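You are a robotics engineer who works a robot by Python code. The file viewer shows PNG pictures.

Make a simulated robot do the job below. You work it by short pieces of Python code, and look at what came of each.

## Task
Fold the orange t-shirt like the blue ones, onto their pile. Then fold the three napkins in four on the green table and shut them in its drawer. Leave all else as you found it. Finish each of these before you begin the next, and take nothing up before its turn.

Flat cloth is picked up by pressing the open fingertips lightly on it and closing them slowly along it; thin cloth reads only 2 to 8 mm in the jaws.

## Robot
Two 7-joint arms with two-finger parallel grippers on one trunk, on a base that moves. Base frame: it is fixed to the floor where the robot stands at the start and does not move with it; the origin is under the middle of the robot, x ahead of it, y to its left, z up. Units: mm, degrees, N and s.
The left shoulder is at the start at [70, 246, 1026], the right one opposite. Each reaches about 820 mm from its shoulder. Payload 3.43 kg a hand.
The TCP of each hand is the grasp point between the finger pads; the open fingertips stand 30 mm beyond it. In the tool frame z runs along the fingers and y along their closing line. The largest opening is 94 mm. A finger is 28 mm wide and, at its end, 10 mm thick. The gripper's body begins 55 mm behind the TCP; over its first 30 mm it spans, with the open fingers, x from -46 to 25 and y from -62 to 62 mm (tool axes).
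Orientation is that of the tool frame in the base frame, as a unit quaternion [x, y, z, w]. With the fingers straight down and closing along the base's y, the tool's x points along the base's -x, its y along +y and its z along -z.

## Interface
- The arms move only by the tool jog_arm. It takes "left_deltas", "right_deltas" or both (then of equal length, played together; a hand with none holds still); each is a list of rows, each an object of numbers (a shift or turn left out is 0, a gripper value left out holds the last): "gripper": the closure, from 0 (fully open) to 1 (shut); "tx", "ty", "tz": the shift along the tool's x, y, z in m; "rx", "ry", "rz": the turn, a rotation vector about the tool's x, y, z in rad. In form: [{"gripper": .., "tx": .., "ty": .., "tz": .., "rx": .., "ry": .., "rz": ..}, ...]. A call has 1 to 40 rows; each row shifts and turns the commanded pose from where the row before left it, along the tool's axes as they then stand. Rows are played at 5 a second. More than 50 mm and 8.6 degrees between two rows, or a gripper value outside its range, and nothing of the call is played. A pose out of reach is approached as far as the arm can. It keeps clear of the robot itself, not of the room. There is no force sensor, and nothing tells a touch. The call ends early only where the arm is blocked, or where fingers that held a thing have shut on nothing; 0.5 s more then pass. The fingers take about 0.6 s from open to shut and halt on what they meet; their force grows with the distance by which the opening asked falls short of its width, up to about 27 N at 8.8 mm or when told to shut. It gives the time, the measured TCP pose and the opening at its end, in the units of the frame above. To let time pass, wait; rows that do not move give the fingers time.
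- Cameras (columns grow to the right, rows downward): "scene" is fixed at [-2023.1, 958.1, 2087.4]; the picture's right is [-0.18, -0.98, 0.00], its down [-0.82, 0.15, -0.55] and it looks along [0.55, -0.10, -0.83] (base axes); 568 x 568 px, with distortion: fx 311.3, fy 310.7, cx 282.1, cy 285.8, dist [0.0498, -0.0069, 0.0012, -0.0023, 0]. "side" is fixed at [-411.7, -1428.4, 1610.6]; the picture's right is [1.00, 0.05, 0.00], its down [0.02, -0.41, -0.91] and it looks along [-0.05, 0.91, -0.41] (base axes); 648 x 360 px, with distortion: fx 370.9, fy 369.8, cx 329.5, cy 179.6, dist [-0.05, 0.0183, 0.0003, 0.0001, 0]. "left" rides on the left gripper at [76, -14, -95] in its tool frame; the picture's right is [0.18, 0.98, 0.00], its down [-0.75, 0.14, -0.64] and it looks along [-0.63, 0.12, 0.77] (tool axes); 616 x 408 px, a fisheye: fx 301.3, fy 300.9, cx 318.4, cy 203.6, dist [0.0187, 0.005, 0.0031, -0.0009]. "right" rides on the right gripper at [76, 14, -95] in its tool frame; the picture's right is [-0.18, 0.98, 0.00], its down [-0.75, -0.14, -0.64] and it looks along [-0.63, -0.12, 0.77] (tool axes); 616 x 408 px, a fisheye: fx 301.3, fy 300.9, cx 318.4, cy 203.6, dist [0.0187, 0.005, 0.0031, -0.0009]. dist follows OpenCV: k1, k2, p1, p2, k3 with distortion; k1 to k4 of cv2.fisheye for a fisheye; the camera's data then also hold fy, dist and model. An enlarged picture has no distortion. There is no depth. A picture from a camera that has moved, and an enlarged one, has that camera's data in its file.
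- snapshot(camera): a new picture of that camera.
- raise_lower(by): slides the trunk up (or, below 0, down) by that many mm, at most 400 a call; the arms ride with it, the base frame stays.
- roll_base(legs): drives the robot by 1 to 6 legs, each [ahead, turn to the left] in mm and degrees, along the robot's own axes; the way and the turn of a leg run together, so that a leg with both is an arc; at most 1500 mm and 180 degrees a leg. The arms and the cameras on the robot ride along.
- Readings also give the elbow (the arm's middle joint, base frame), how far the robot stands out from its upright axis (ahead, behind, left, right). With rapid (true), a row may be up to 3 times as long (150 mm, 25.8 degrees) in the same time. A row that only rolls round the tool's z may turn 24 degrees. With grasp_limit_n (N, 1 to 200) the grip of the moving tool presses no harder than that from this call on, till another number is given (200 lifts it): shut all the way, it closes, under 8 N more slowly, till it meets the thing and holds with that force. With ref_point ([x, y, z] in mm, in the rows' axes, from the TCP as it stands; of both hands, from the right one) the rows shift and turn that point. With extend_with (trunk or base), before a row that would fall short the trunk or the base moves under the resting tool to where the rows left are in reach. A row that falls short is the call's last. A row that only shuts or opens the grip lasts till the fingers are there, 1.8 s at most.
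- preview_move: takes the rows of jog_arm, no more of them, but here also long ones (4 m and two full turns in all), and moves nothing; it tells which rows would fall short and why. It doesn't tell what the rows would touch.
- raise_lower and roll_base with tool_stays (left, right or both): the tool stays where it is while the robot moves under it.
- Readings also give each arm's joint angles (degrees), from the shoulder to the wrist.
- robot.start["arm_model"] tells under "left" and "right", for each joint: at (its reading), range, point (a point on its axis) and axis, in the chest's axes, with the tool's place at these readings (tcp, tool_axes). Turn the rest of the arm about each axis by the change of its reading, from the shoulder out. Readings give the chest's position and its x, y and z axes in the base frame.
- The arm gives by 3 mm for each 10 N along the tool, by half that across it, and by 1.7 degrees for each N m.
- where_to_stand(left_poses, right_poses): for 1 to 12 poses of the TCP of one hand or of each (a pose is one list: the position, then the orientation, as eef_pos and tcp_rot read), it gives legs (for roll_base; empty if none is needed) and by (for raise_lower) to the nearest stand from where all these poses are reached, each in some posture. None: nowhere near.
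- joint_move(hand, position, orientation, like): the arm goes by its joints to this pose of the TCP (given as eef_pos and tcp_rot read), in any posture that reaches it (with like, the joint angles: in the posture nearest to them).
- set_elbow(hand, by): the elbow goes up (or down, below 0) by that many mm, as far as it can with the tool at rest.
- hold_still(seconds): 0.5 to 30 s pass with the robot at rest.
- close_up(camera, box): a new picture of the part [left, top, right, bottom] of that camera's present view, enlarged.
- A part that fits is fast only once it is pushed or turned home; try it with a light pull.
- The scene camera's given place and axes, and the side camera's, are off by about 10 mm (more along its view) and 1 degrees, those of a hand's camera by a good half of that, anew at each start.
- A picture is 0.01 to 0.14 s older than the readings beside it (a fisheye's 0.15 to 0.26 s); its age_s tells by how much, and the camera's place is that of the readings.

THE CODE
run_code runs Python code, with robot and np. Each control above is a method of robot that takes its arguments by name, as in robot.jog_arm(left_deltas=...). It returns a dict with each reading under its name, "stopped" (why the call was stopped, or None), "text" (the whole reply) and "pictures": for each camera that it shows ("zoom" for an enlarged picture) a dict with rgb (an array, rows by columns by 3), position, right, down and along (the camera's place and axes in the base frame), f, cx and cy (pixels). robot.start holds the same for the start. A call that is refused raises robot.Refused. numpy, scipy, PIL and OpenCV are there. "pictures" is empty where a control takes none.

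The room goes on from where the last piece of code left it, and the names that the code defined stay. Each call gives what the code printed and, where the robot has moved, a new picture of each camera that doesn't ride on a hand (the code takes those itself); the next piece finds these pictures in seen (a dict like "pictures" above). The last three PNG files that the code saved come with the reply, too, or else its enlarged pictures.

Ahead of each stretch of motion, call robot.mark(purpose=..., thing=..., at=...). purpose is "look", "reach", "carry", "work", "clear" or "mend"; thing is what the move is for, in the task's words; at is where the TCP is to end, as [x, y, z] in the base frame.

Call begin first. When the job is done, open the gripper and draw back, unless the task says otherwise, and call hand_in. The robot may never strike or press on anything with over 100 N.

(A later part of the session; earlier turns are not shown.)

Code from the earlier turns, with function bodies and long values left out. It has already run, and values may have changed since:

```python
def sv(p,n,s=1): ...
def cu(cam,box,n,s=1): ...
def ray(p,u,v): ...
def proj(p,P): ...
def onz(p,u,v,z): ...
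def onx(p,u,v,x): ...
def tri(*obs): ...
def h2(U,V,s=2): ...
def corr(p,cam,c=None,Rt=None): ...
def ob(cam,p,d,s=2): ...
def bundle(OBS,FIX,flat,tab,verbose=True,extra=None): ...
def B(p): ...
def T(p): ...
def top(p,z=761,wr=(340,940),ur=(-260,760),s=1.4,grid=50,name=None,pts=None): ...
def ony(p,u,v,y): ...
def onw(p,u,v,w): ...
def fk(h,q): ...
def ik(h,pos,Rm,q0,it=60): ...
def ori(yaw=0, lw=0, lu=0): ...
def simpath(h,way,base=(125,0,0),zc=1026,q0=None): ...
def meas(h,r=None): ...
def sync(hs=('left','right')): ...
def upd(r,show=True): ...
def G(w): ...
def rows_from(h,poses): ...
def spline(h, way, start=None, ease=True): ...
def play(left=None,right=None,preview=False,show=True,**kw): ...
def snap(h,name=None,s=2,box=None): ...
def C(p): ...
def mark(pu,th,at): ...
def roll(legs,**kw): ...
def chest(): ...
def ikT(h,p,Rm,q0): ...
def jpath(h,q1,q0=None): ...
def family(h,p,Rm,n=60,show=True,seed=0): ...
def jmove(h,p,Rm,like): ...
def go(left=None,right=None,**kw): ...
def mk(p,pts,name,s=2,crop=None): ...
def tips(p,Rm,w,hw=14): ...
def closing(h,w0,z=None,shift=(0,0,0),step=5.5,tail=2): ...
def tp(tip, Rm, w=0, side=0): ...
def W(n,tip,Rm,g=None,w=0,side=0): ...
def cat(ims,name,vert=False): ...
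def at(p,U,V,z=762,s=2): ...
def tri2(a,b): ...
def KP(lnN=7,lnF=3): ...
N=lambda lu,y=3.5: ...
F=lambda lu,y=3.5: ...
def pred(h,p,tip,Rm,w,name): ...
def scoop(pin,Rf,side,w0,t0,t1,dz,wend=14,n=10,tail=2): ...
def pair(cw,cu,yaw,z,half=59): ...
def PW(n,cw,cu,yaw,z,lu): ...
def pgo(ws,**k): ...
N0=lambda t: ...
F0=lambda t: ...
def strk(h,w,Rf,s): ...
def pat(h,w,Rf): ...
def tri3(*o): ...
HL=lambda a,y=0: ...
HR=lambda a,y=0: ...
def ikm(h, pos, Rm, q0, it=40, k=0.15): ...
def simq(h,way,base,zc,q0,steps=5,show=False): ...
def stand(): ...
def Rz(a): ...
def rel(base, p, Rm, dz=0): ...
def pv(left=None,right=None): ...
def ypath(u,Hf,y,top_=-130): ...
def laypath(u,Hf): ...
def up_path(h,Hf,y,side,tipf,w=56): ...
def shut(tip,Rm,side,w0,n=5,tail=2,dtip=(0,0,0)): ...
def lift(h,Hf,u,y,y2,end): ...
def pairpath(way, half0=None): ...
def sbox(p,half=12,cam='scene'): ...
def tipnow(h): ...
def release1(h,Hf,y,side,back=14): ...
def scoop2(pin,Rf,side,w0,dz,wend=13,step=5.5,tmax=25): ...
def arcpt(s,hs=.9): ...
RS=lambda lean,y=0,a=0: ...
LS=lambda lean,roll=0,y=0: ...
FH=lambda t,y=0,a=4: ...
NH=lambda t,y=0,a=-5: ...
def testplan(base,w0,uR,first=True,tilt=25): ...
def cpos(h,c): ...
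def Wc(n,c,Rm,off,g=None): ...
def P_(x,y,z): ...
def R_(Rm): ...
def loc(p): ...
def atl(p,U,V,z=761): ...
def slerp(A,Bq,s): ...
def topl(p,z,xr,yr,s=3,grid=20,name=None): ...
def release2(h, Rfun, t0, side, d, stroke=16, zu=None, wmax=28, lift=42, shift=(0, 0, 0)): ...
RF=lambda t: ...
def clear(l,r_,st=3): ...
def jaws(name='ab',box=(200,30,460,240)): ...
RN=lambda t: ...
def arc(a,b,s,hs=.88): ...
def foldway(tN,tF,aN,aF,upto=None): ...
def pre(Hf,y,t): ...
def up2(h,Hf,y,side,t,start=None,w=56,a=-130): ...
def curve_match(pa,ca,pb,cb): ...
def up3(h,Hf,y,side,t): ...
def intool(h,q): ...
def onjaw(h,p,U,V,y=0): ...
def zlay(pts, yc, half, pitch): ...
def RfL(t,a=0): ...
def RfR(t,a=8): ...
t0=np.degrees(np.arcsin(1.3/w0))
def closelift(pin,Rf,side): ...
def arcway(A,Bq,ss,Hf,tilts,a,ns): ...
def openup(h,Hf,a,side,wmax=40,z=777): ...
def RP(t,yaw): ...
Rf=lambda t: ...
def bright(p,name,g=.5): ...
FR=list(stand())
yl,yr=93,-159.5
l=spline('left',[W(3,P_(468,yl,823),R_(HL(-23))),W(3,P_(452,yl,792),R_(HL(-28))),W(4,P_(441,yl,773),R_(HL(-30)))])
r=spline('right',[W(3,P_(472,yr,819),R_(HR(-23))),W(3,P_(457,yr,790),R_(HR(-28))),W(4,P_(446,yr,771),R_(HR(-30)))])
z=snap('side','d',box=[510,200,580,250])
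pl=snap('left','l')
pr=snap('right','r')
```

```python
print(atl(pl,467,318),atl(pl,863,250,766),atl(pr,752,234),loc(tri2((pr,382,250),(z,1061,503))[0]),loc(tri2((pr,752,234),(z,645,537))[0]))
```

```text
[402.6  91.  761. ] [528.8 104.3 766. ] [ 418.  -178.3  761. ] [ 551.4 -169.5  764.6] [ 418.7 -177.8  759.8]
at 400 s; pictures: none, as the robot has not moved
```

```python
d=Rz(FR[2])@[-1,0,0]
l=release2('left',lambda t:R_(HL(-t)),30,1,d,16,773,32,45,shift=-3*d); r=release2('right',lambda t:R_(HR(-t)),30,-1,d,14,772,32,45)
mark('clear','pink napkin',l[-1][0])
go(l,r)
z=snap('side','d',box=[510,200,580,250]); pl=snap('left','l'); pr=snap('right','r')
```

```text
t 402.2 stopped None base [38.  73.5] -7.7 chest z 1023.6
  left [457.9 110.6 848. ] err [ 1.  -0.1  0. ] 0.2 w 35.2 q [111, 38, 72, 118, -50, -93, 13] elb [ 388.  433. 1102.]
  right [ 427.1 -140.1  846.8] err [ 0.2 -0.1 -0.2] 0.1 w 35.8 q [121, 48, 59, 122, -50, -88, 3] elb [ 235. -403. 1121.]
at 402 s; pictures: scene, side, d.png, l.png, r.png
```

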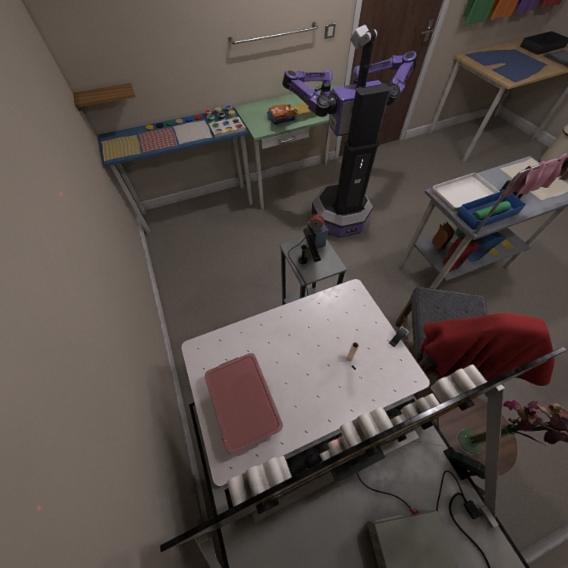

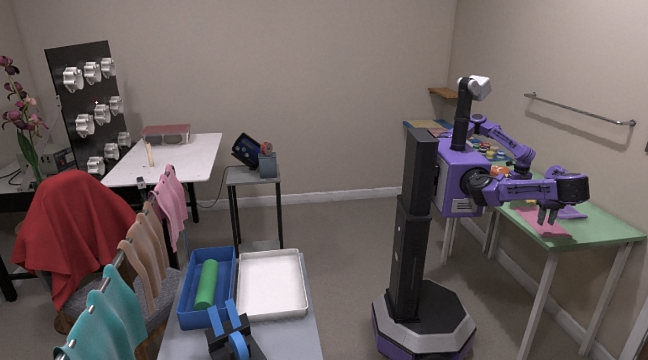

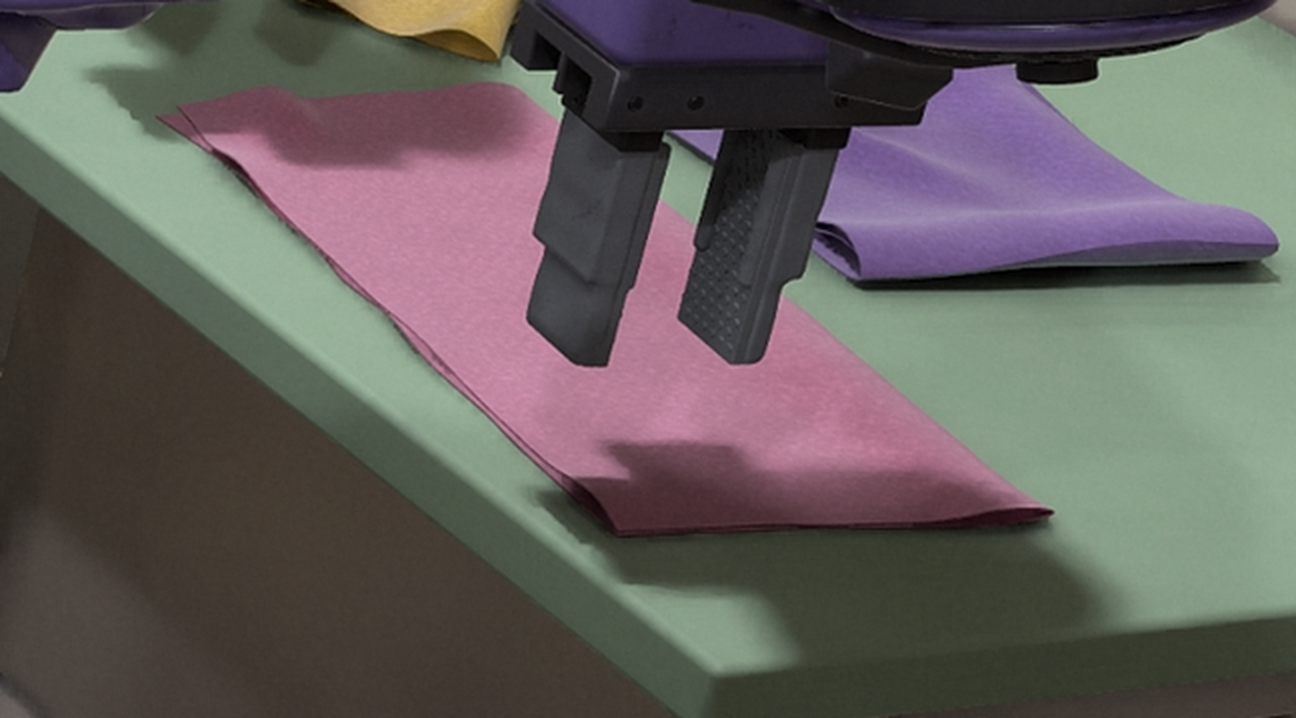

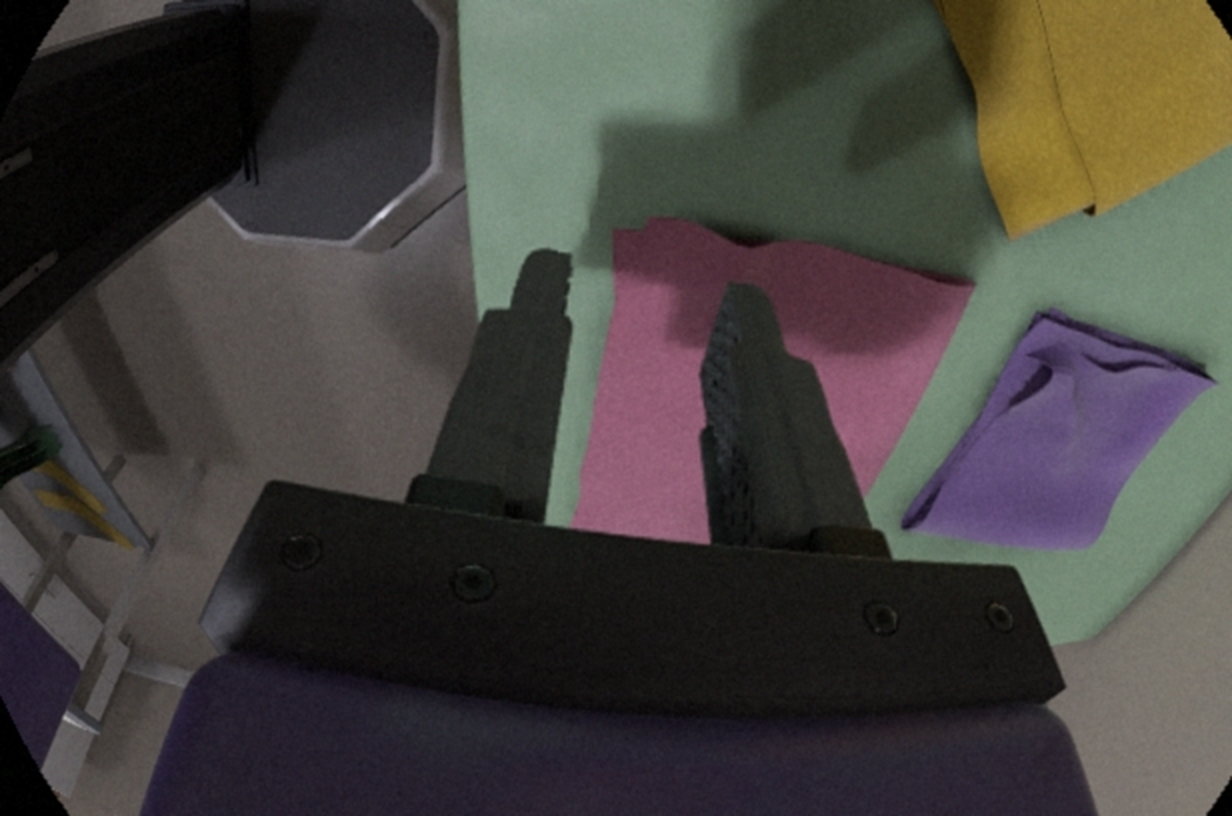

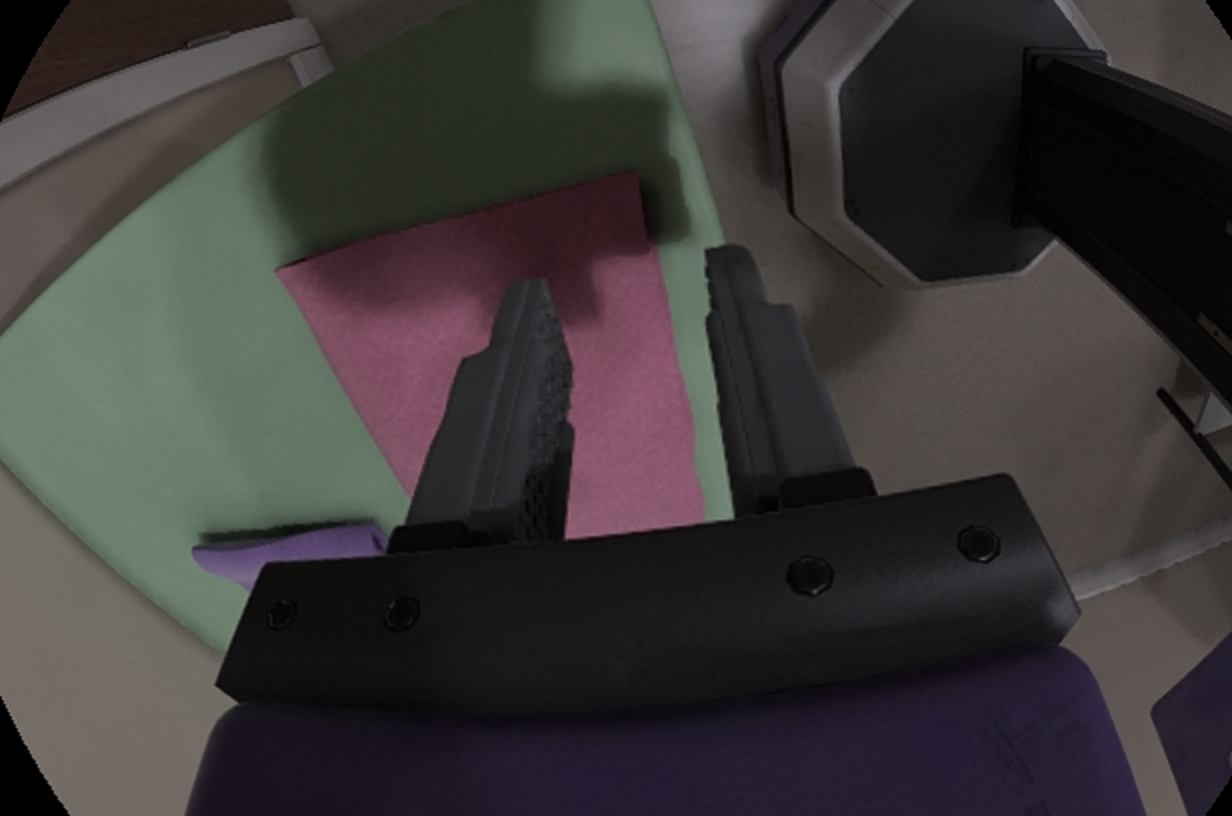

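```python
print('R near',atl(pr,637,171,762),loc(tri2((pr,637,171),(z,617,535))[0]),'R far',atl(pr,276,269,764),loc(tri2((pr,276,269),(z,1054,513))[0]))
print([atl(pr,*x,762) for x in((560,190),(470,212),(380,237),(320,256))])
print('L near',atl(pl,614,229),atl(pl,652,218,763),'L far',atl(pl,974,285,765))
pinL=P_(429,-177+35,759.2); pinR=P_(526,-174+35,759.8); w0=44; aR=5
l=spline('left',[W(6,P_(416,0,835),R_(ori(-48,-3)),G(40)),W(7,pinL+[0,0,50],RfL(t0),G(w0),w0,1),W(5,pinL,RfL(t0),G(w0),w0,1)])
r=spline('right',[W(6,P_(497,-162,830),R_(ori(132,6)),G(40)),W(6,pinR+[0,0,45],RfR(t0,8),G(w0),w0,-1),W(5,pinR,RfR(t0,aR),G(w0),w0,-1)])
play(l,r,preview=True)
```

```text
R near [ 411.1 -177.3  762. ] [ 411.1 -176.6  759.7] R far [ 545.9 -175.6  764. ] [ 545.  -175.8  764.7]
[array([ 435.8, -176. ,  762. ]), array([ 466.4, -175.4,  762. ]), array([ 500.5, -175. ,  762. ]), array([ 526.5, -174.5,  762. ])]
L near [403.2  90.9 761. ] [414.2  97.8 763. ] L far [533.1 102.4 765. ]
left_deltas 18 rows, max 31.7 7.0
right_deltas 18 rows, max 17.6 8.0
every row is in reach
at 402 s; pictures: scene, side
```

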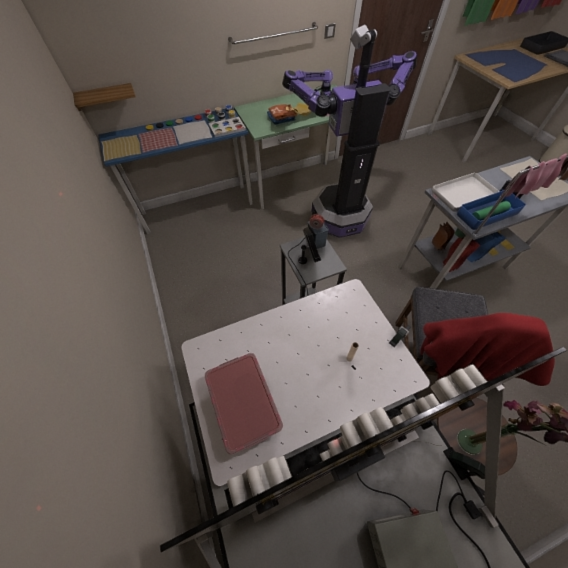

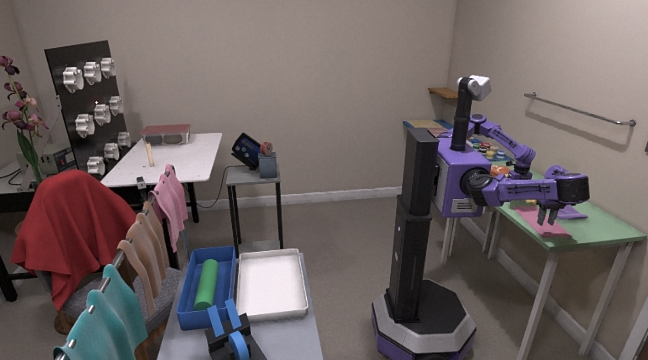

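```python
pinL=P_(430,-176.3+34,759.2); pinR=P_(527,-175+34,759.8); w0=43
l=spline('left',[W(6,P_(416,0,835),R_(ori(-48,-3)),G(40)),W(7,pinL+[0,0,50],RfL(t0),G(w0),w0,1),W(5,pinL,RfL(t0),G(w0),w0,1)])
r=spline('right',[W(6,P_(497,-162,830),R_(ori(132,6)),G(40)),W(6,pinR+[0,0,45],RfR(t0,8),G(w0),w0,-1),W(5,pinR,RfR(t0,aR),G(w0),w0,-1)])
mark('reach','pink napkin',l[-1][0])
go(l,r)
z=snap('side','d',box=[525,212,575,246]); ja,jb=jaws(box=(220,60,440,230))
for h in('left','right'):
    p,Rm=meas(h); print(h,'lean about the closing line',np.degrees(np.arcsin(Rm[2,0])).round(2),'tilt',np.degrees(np.arcsin(Rm[2,1])).round(2))
```

```text
t 406.2 stopped None base [38.  73.5] -7.7 chest z 1025.1
  left [ 442.2 -147.2  790.7] err [0.1 0.1 2.1] 0.5 w 41.3 q [109, -20, 60, 67, -34, -81, 98] elb [ 372.  153. 1098.]
  right [ 540.9 -159.2  791.7] err [-0.1  0.2  2.7] 0.5 w 41.9 q [92, 39, 81, 90, -53, -100, -99] elb [ 294. -371. 1028.]
left lean about the closing line -0.32 tilt 2.05
right lean about the closing line -4.53 tilt -1.45
at 406 s; pictures: scene, side, d.png, ab.png
```

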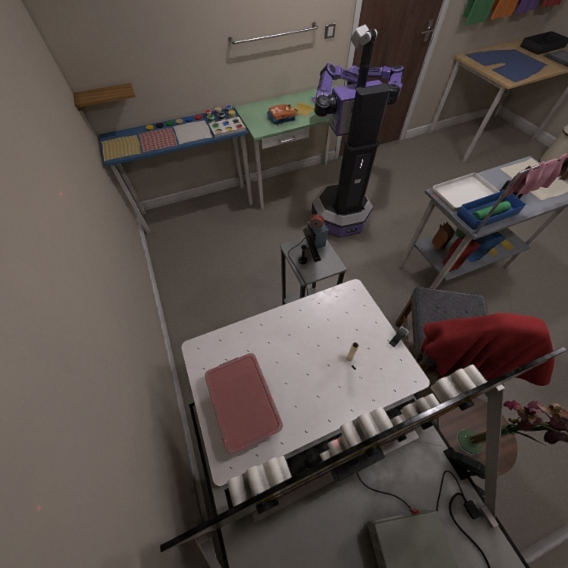

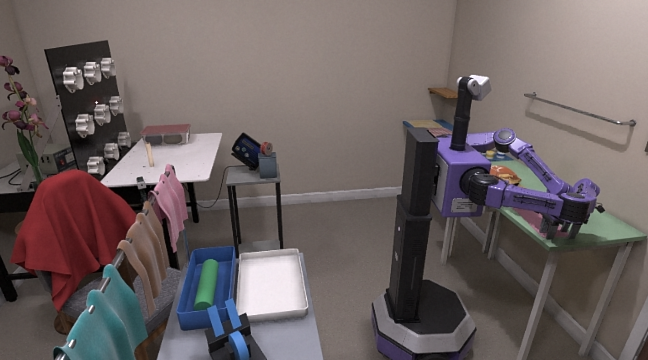

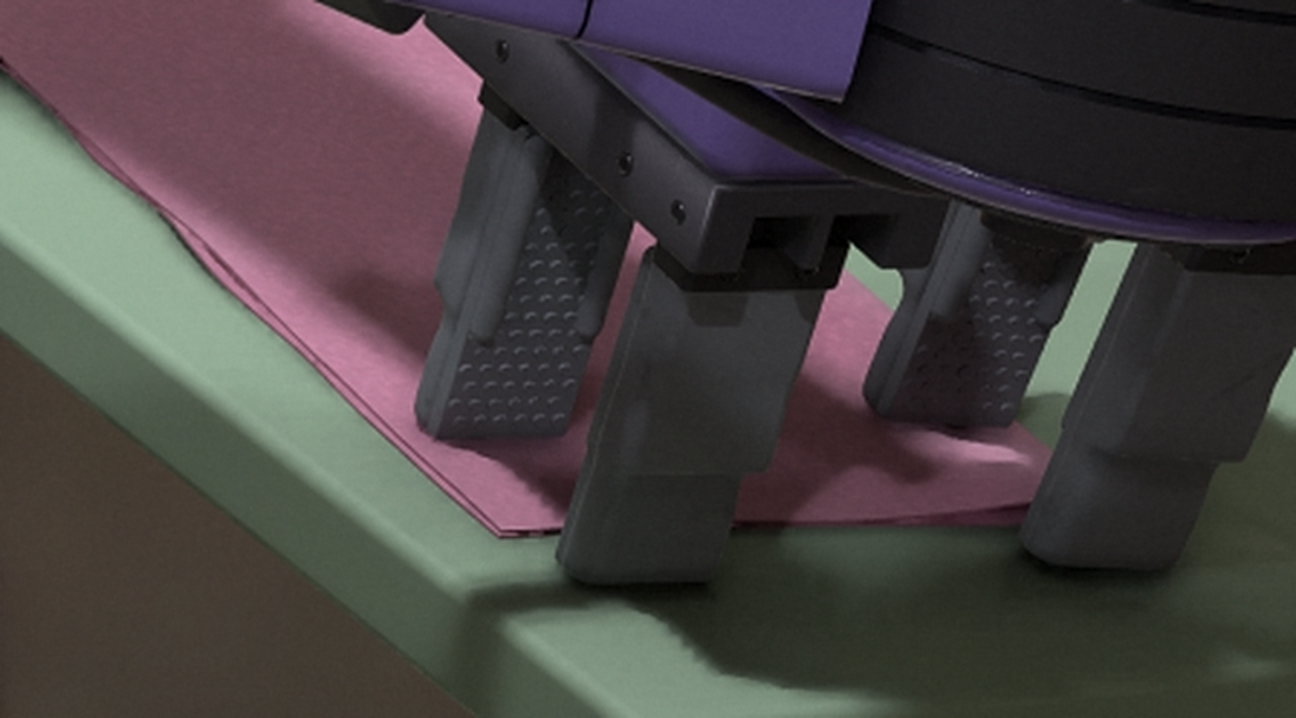

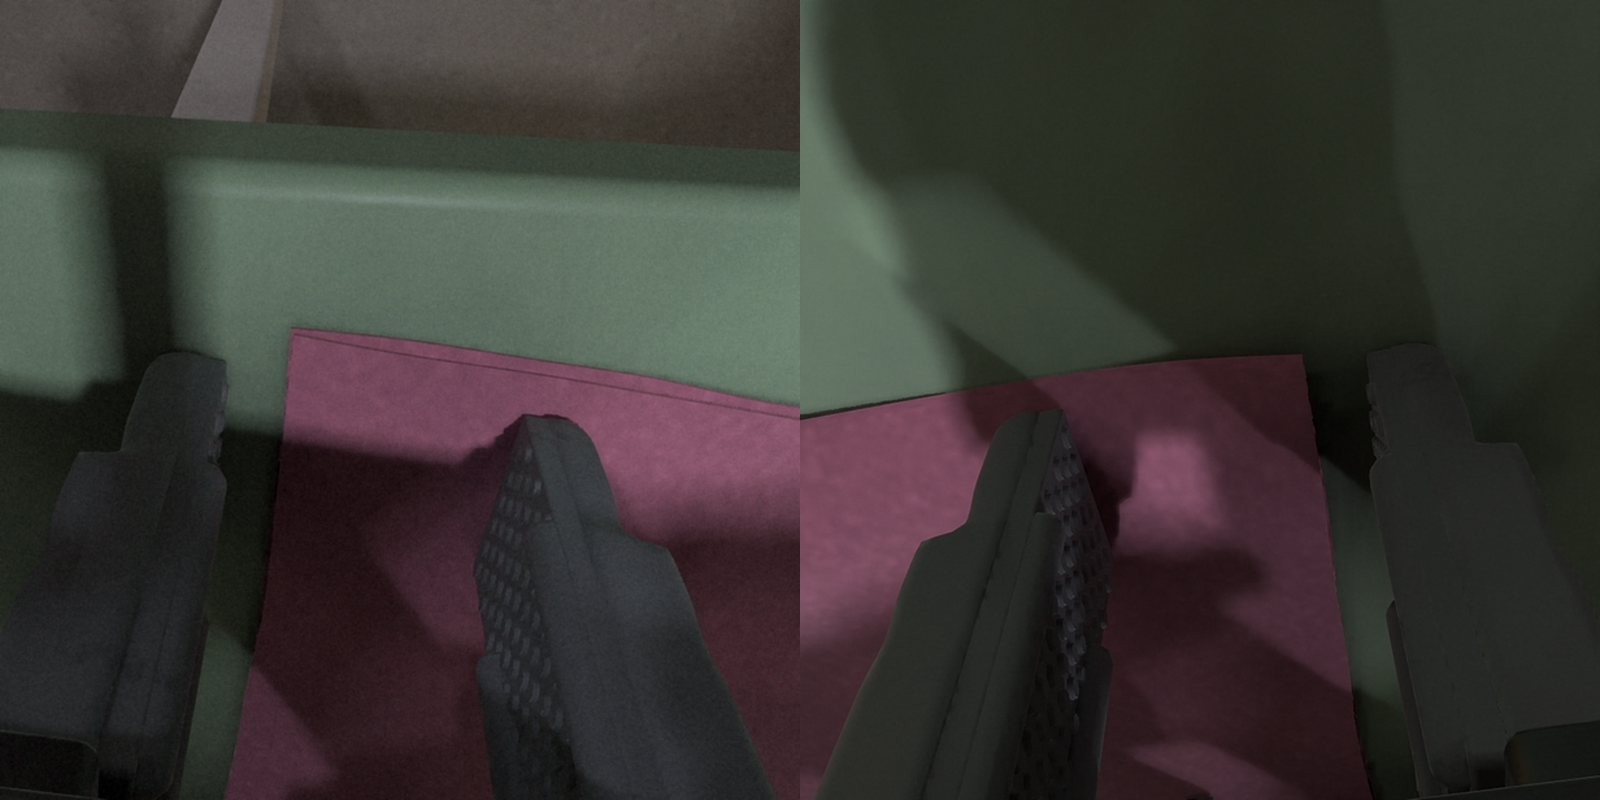

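```python
def scoop3(pin,Rf,side,w0,h=1.7,wend=13,step=5):
    n=int(np.ceil((w0-wend)/step)); out=[]
    for w in np.linspace(w0,wend,n+1)[1:]:
        t=np.degrees(np.arcsin(h/(w+10))); out.append((tp(pin,Rf(t),w,side),Rf(t),G(w)))
    return out
l=scoop3(pinL,RfL,1,w0); r=scoop3(pinR,lambda t:RfR(t,aR),-1,w0)
go(l,r)
z=snap('side','d',box=[528,216,572,246]); ja,jb=jaws(box=(240,70,400,220))
```

```text
t 407.9 stopped None base [37.9 73.5] -7.7 chest z 1024.9
  left [ 444.1 -135.   791.1] err [ 0.2 -1.3  2.5] 0.3 w 13.1 q [110, -19, 59, 68, -33, -82, 98] elb [ 373.  157. 1103.]
  right [ 541.4 -149.7  792. ] err [-1.4 -3.9  2.9] 0.9 w 14.1 q [92, 39, 81, 90, -52, -99, -99] elb [ 296. -368. 1027.]
at 408 s; pictures: scene, side, d.png, ab.png
```

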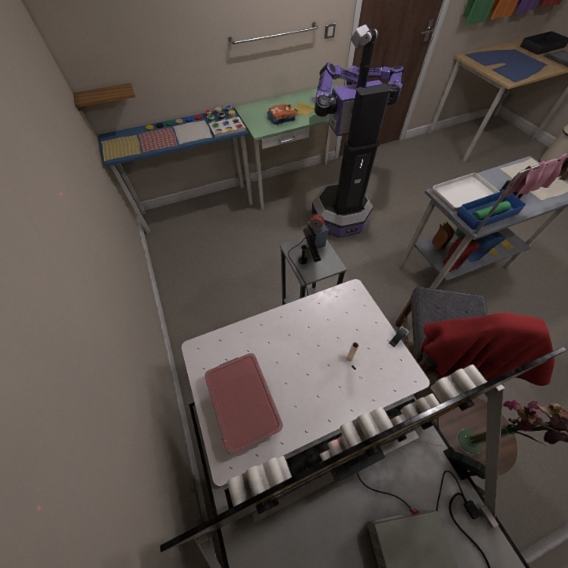

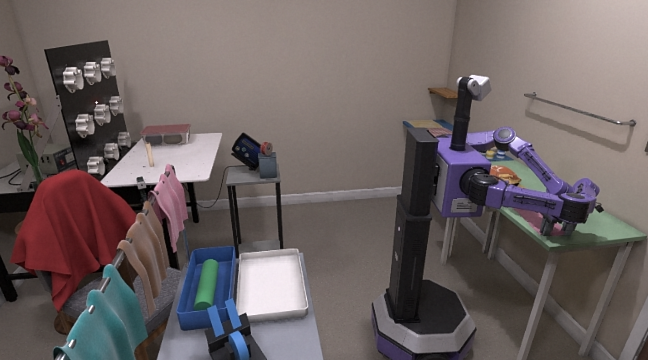

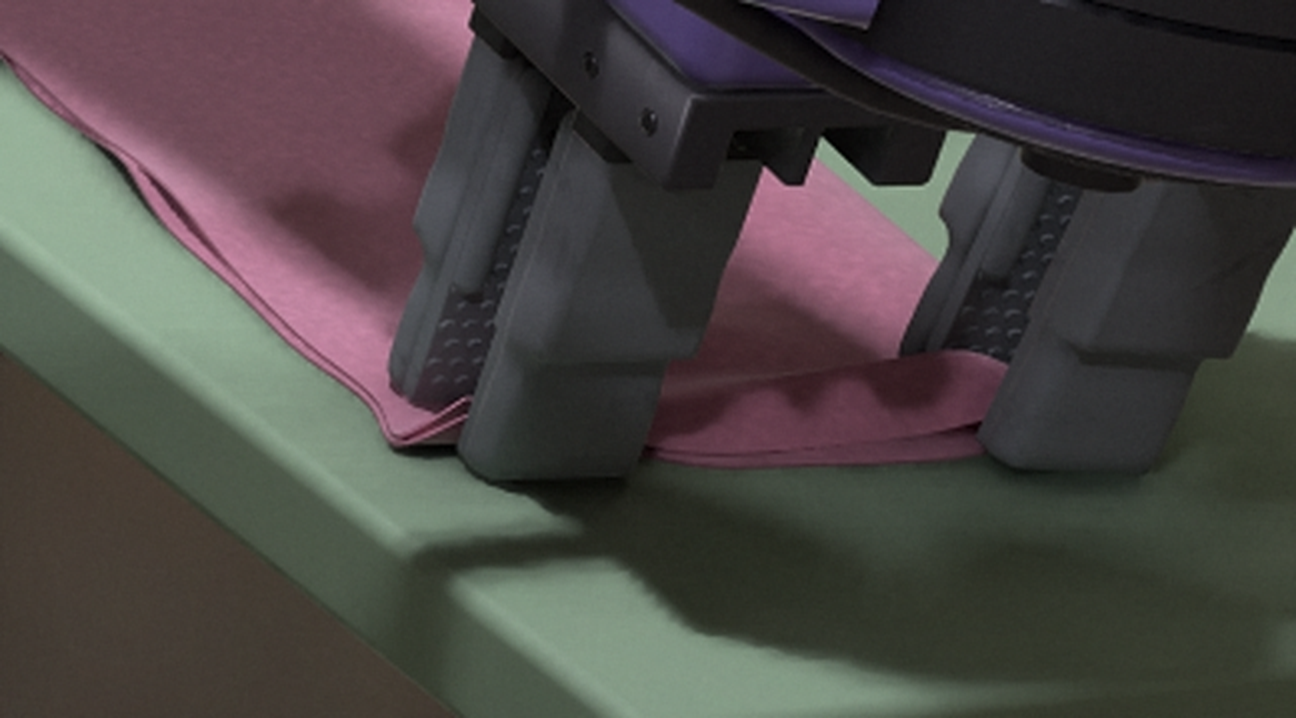

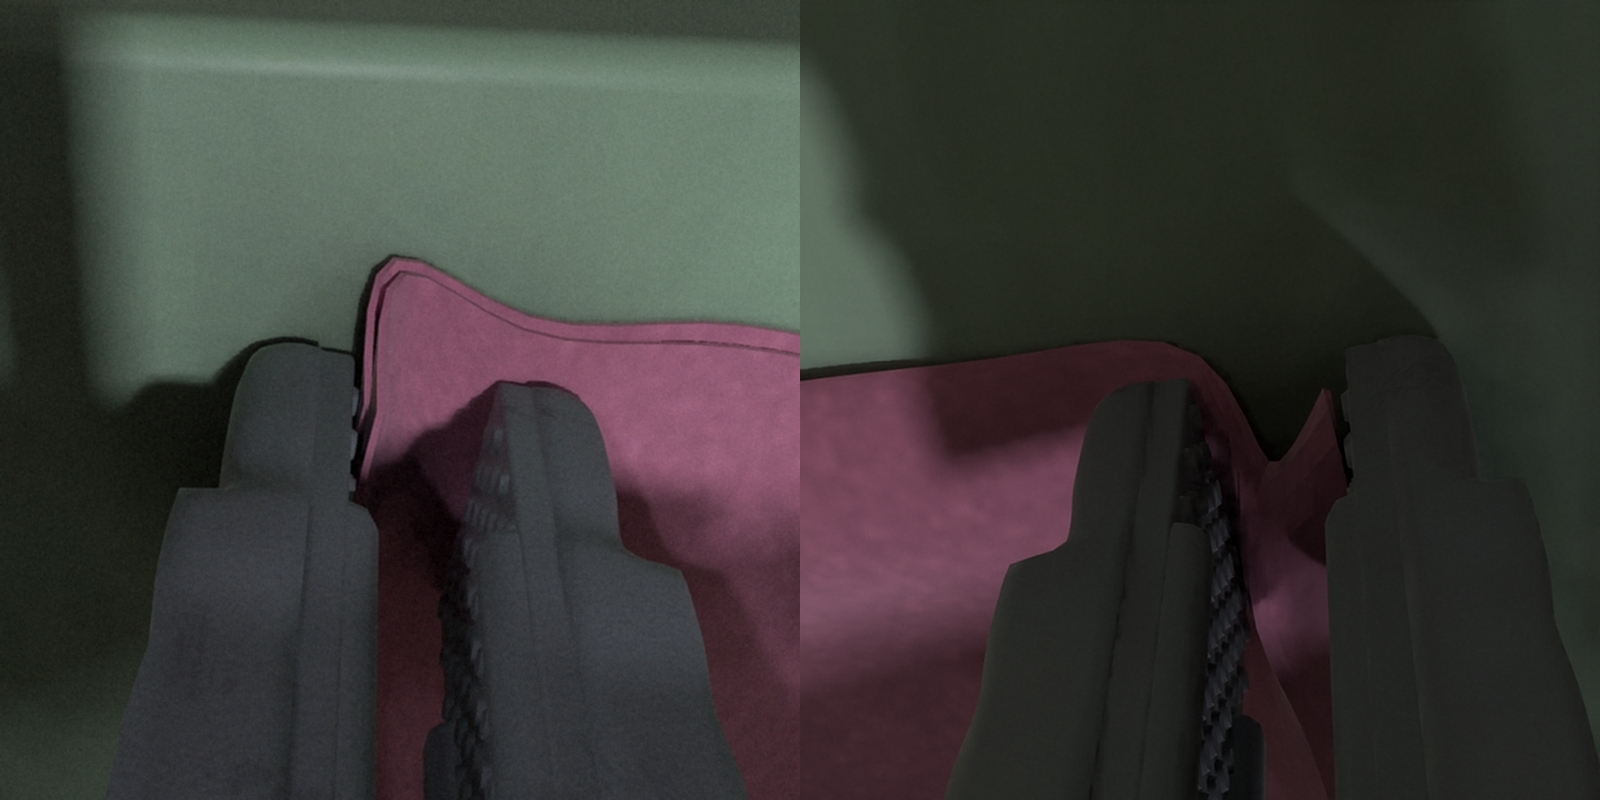

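```python
a=snap('left',box=[290,110,370,240]); bright(a,'l',.6); zs=snap('side','d',box=[536,226,556,240])
```

```text
at 408 s; pictures: l.png, d.png
```

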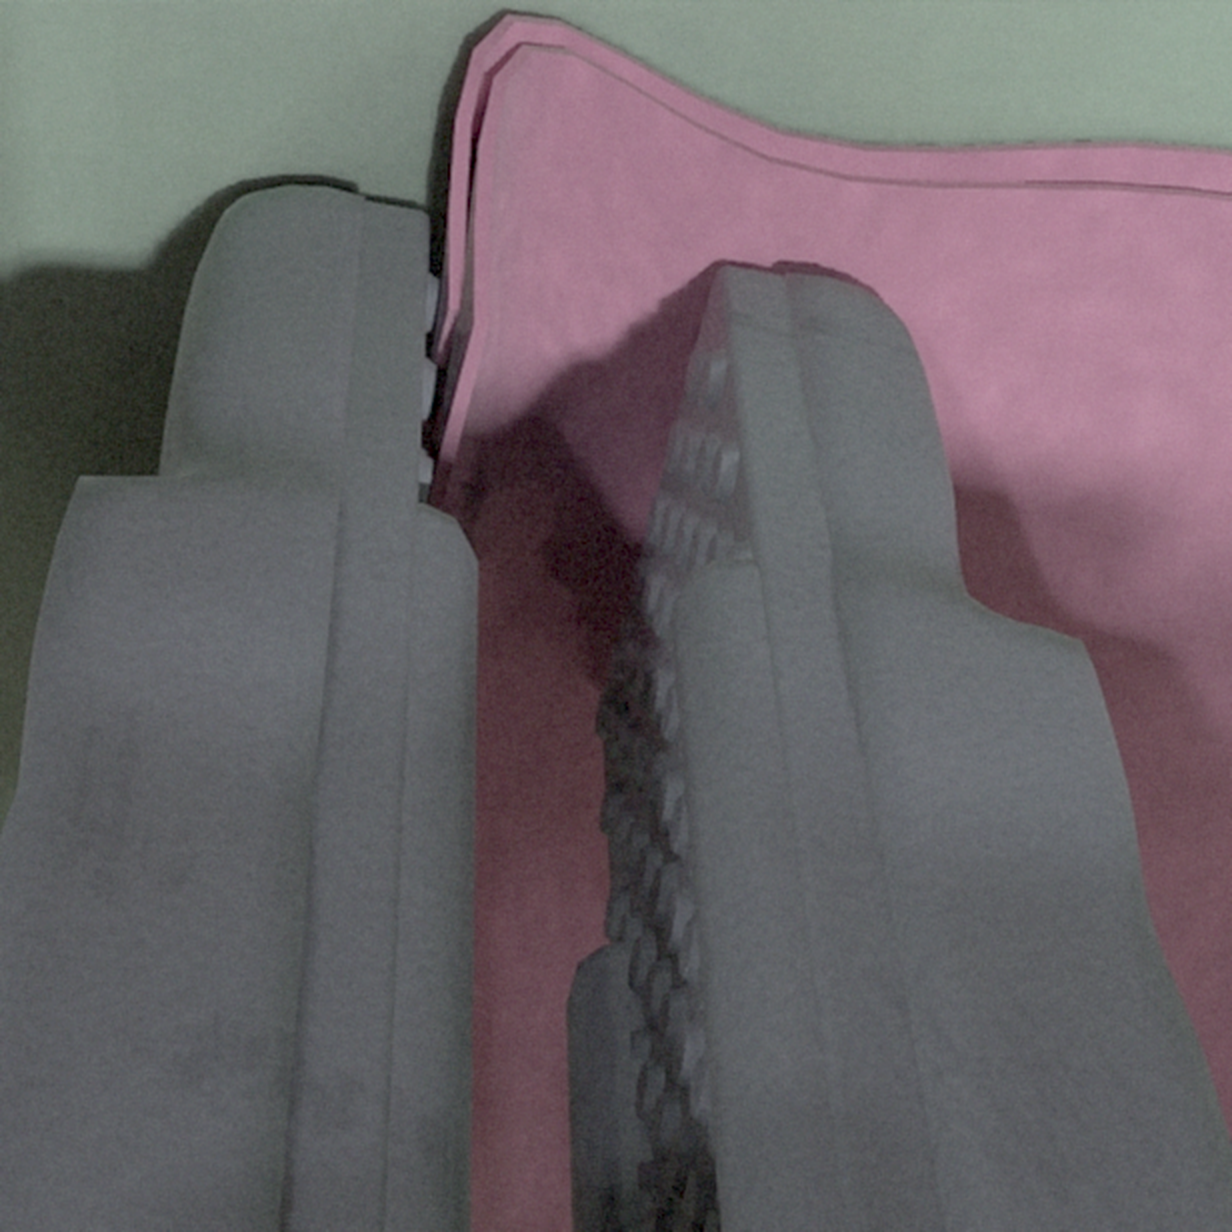

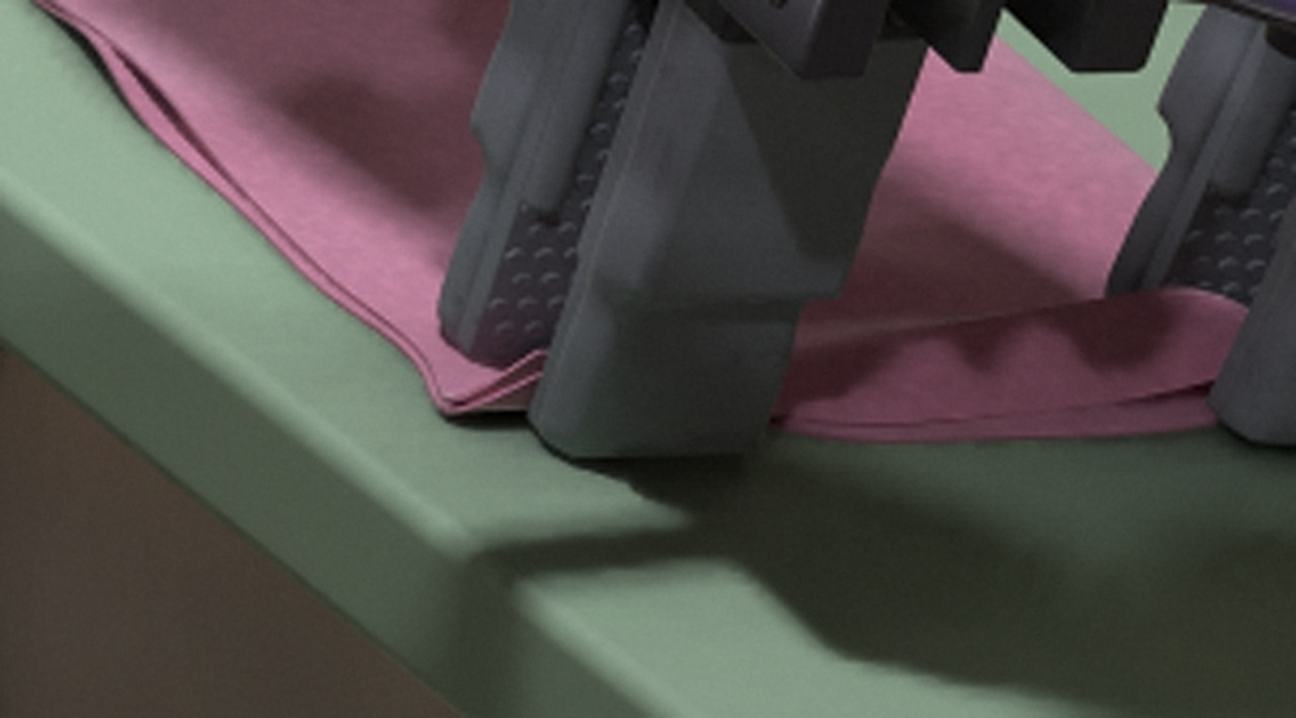

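```python
def closeon(pin,Rf,side,t=4.2):
    p=np.array(pin,float)
    return [(tp(p,Rf(t),5,side),Rf(t),1.0),(tp(p+[0,0,1],Rf(t),4,side),Rf(t),1.0)]
l=closeon(pinL,RfL,1,3.8); r=closeon(pinR+[0,0,1.5],lambda t:RfR(t,aR),-1)
A_L=np.array([430,-144,763.]); A_R=np.array([527,-143,764.]); B_L=np.array([424,52,775.]); B_R=np.array([519,54,775.])
l+=spline('left',arcway(A_L,B_L,(.12,.3),NH,(-8,-8),(0,-3),(3,4)),start=l[-1])
r+=spline('right',arcway(A_R,B_R,(.12,.3),FH,(-8,-8),(5,6),(3,4)),start=r[-1])
mark('work','pink napkin',l[-1][0])
go(l,r)
z=snap('side','d',box=[515,195,580,240]); ja,jb=jaws(box=(200,50,460,240))
```

```text
t 410.1 stopped None base [38.  73.5] -7.7 chest z 1023.9
  left [447.5 -90.6 855.1] err [ 0.6 -0.   0.5] 0.4 w 1.9 q [122, -12, 62, 80, -29, -87, 102] elb [ 368.  193. 1158.]
  right [ 547.  -103.5  855.8] err [-0.5 -0.6  0.2] 0.5 w 1.9 q [98, 34, 82, 88, -42, -101, -96] elb [ 308. -352. 1056.]
at 410 s; pictures: scene, side, d.png, ab.png
```

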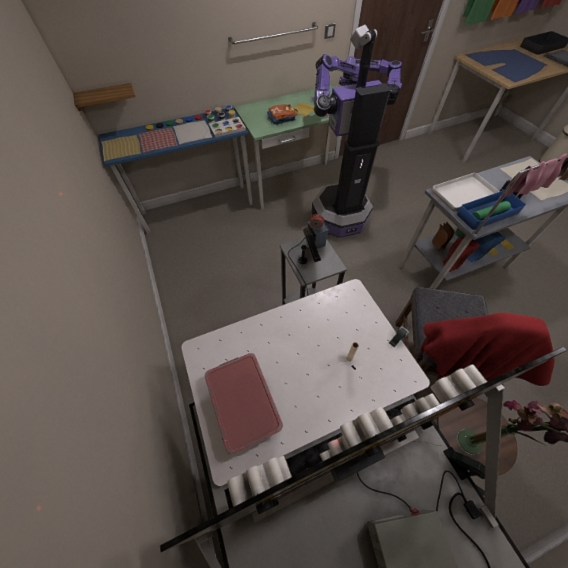

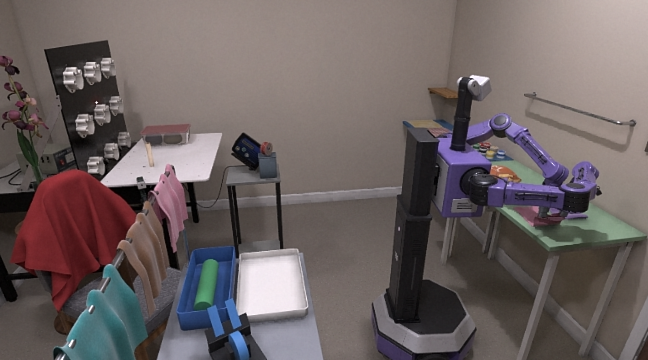

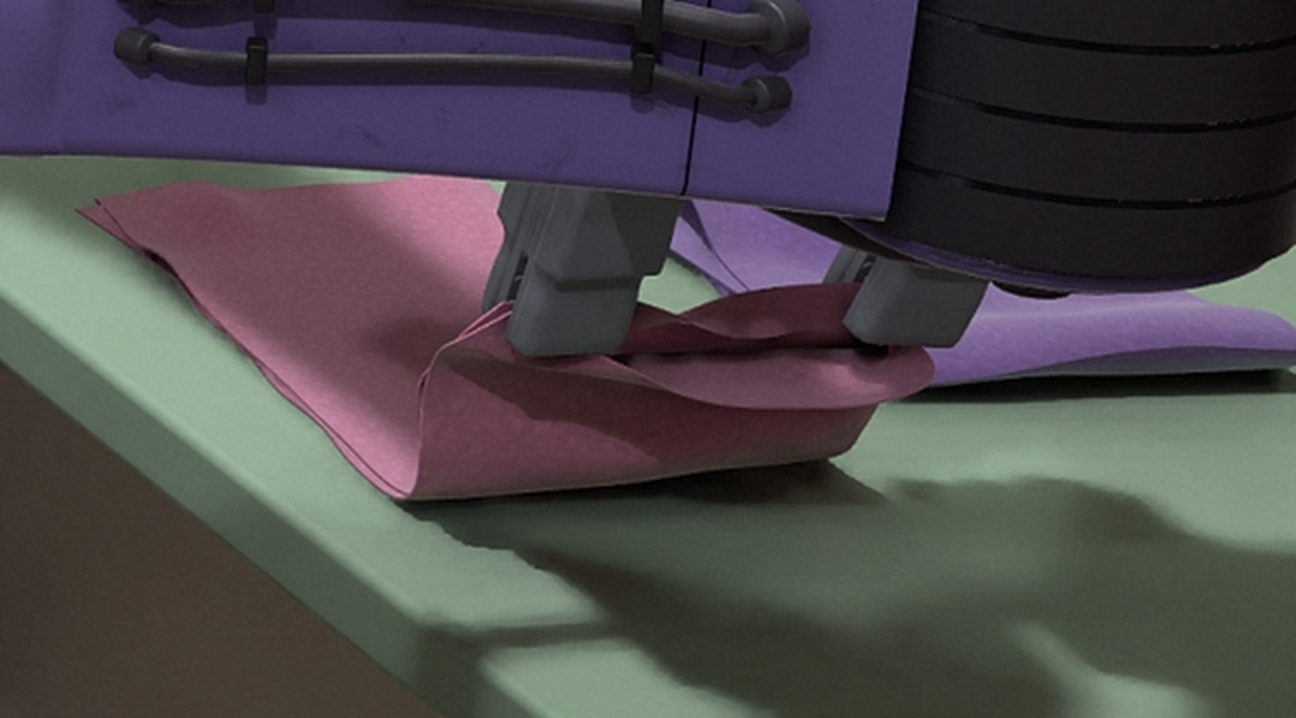

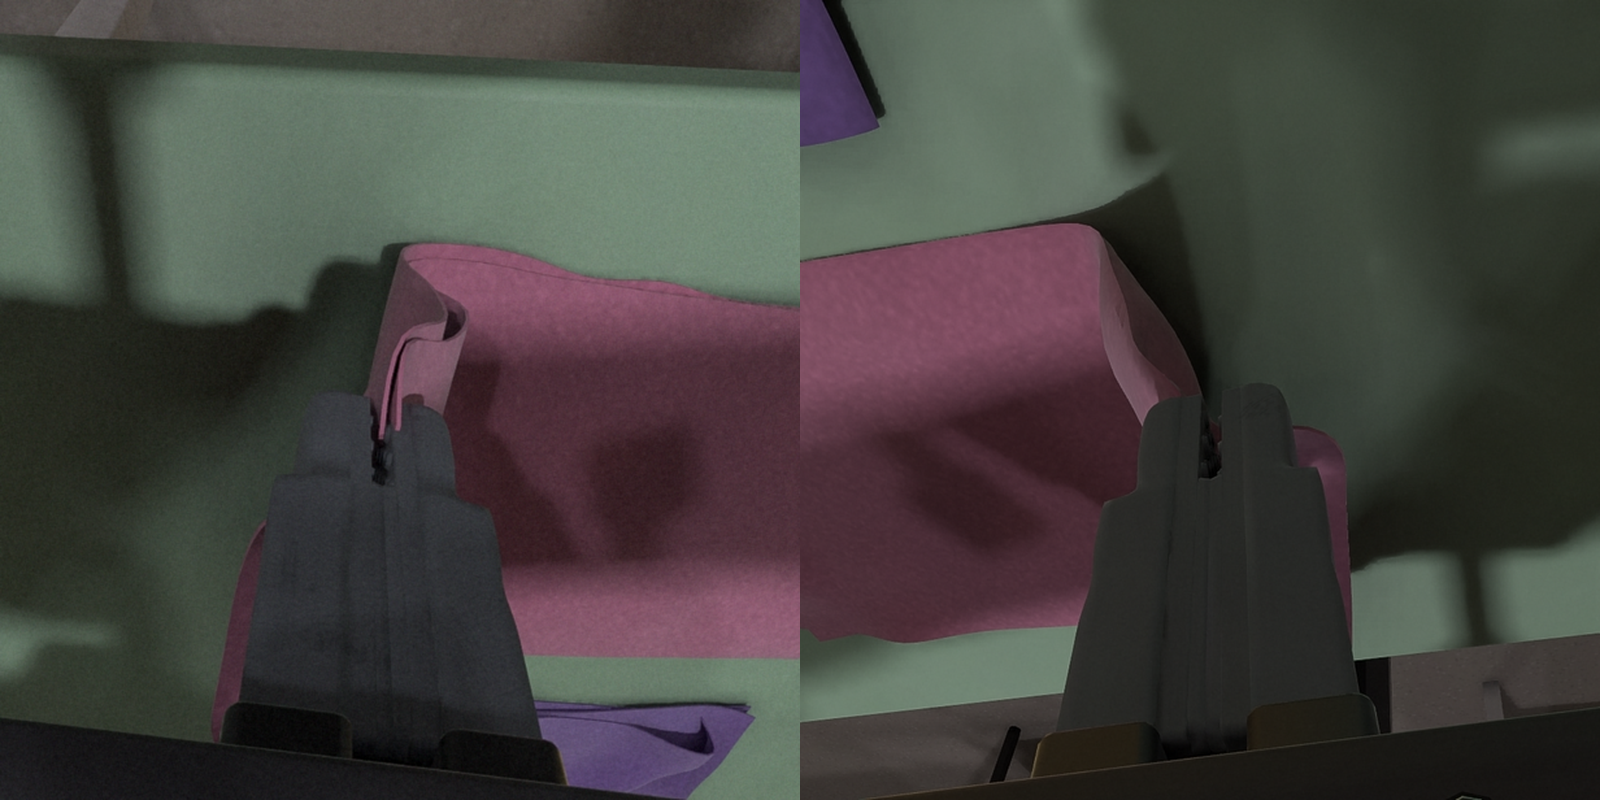

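```python
b=snap('right',box=[250,70,400,230]); bright(b,'r',.6); zs=snap('side','d',box=[540,205,568,225]); pl=snap('left'); pr=snap('right')
```

```text
at 410 s; pictures: r.png, d.png
```

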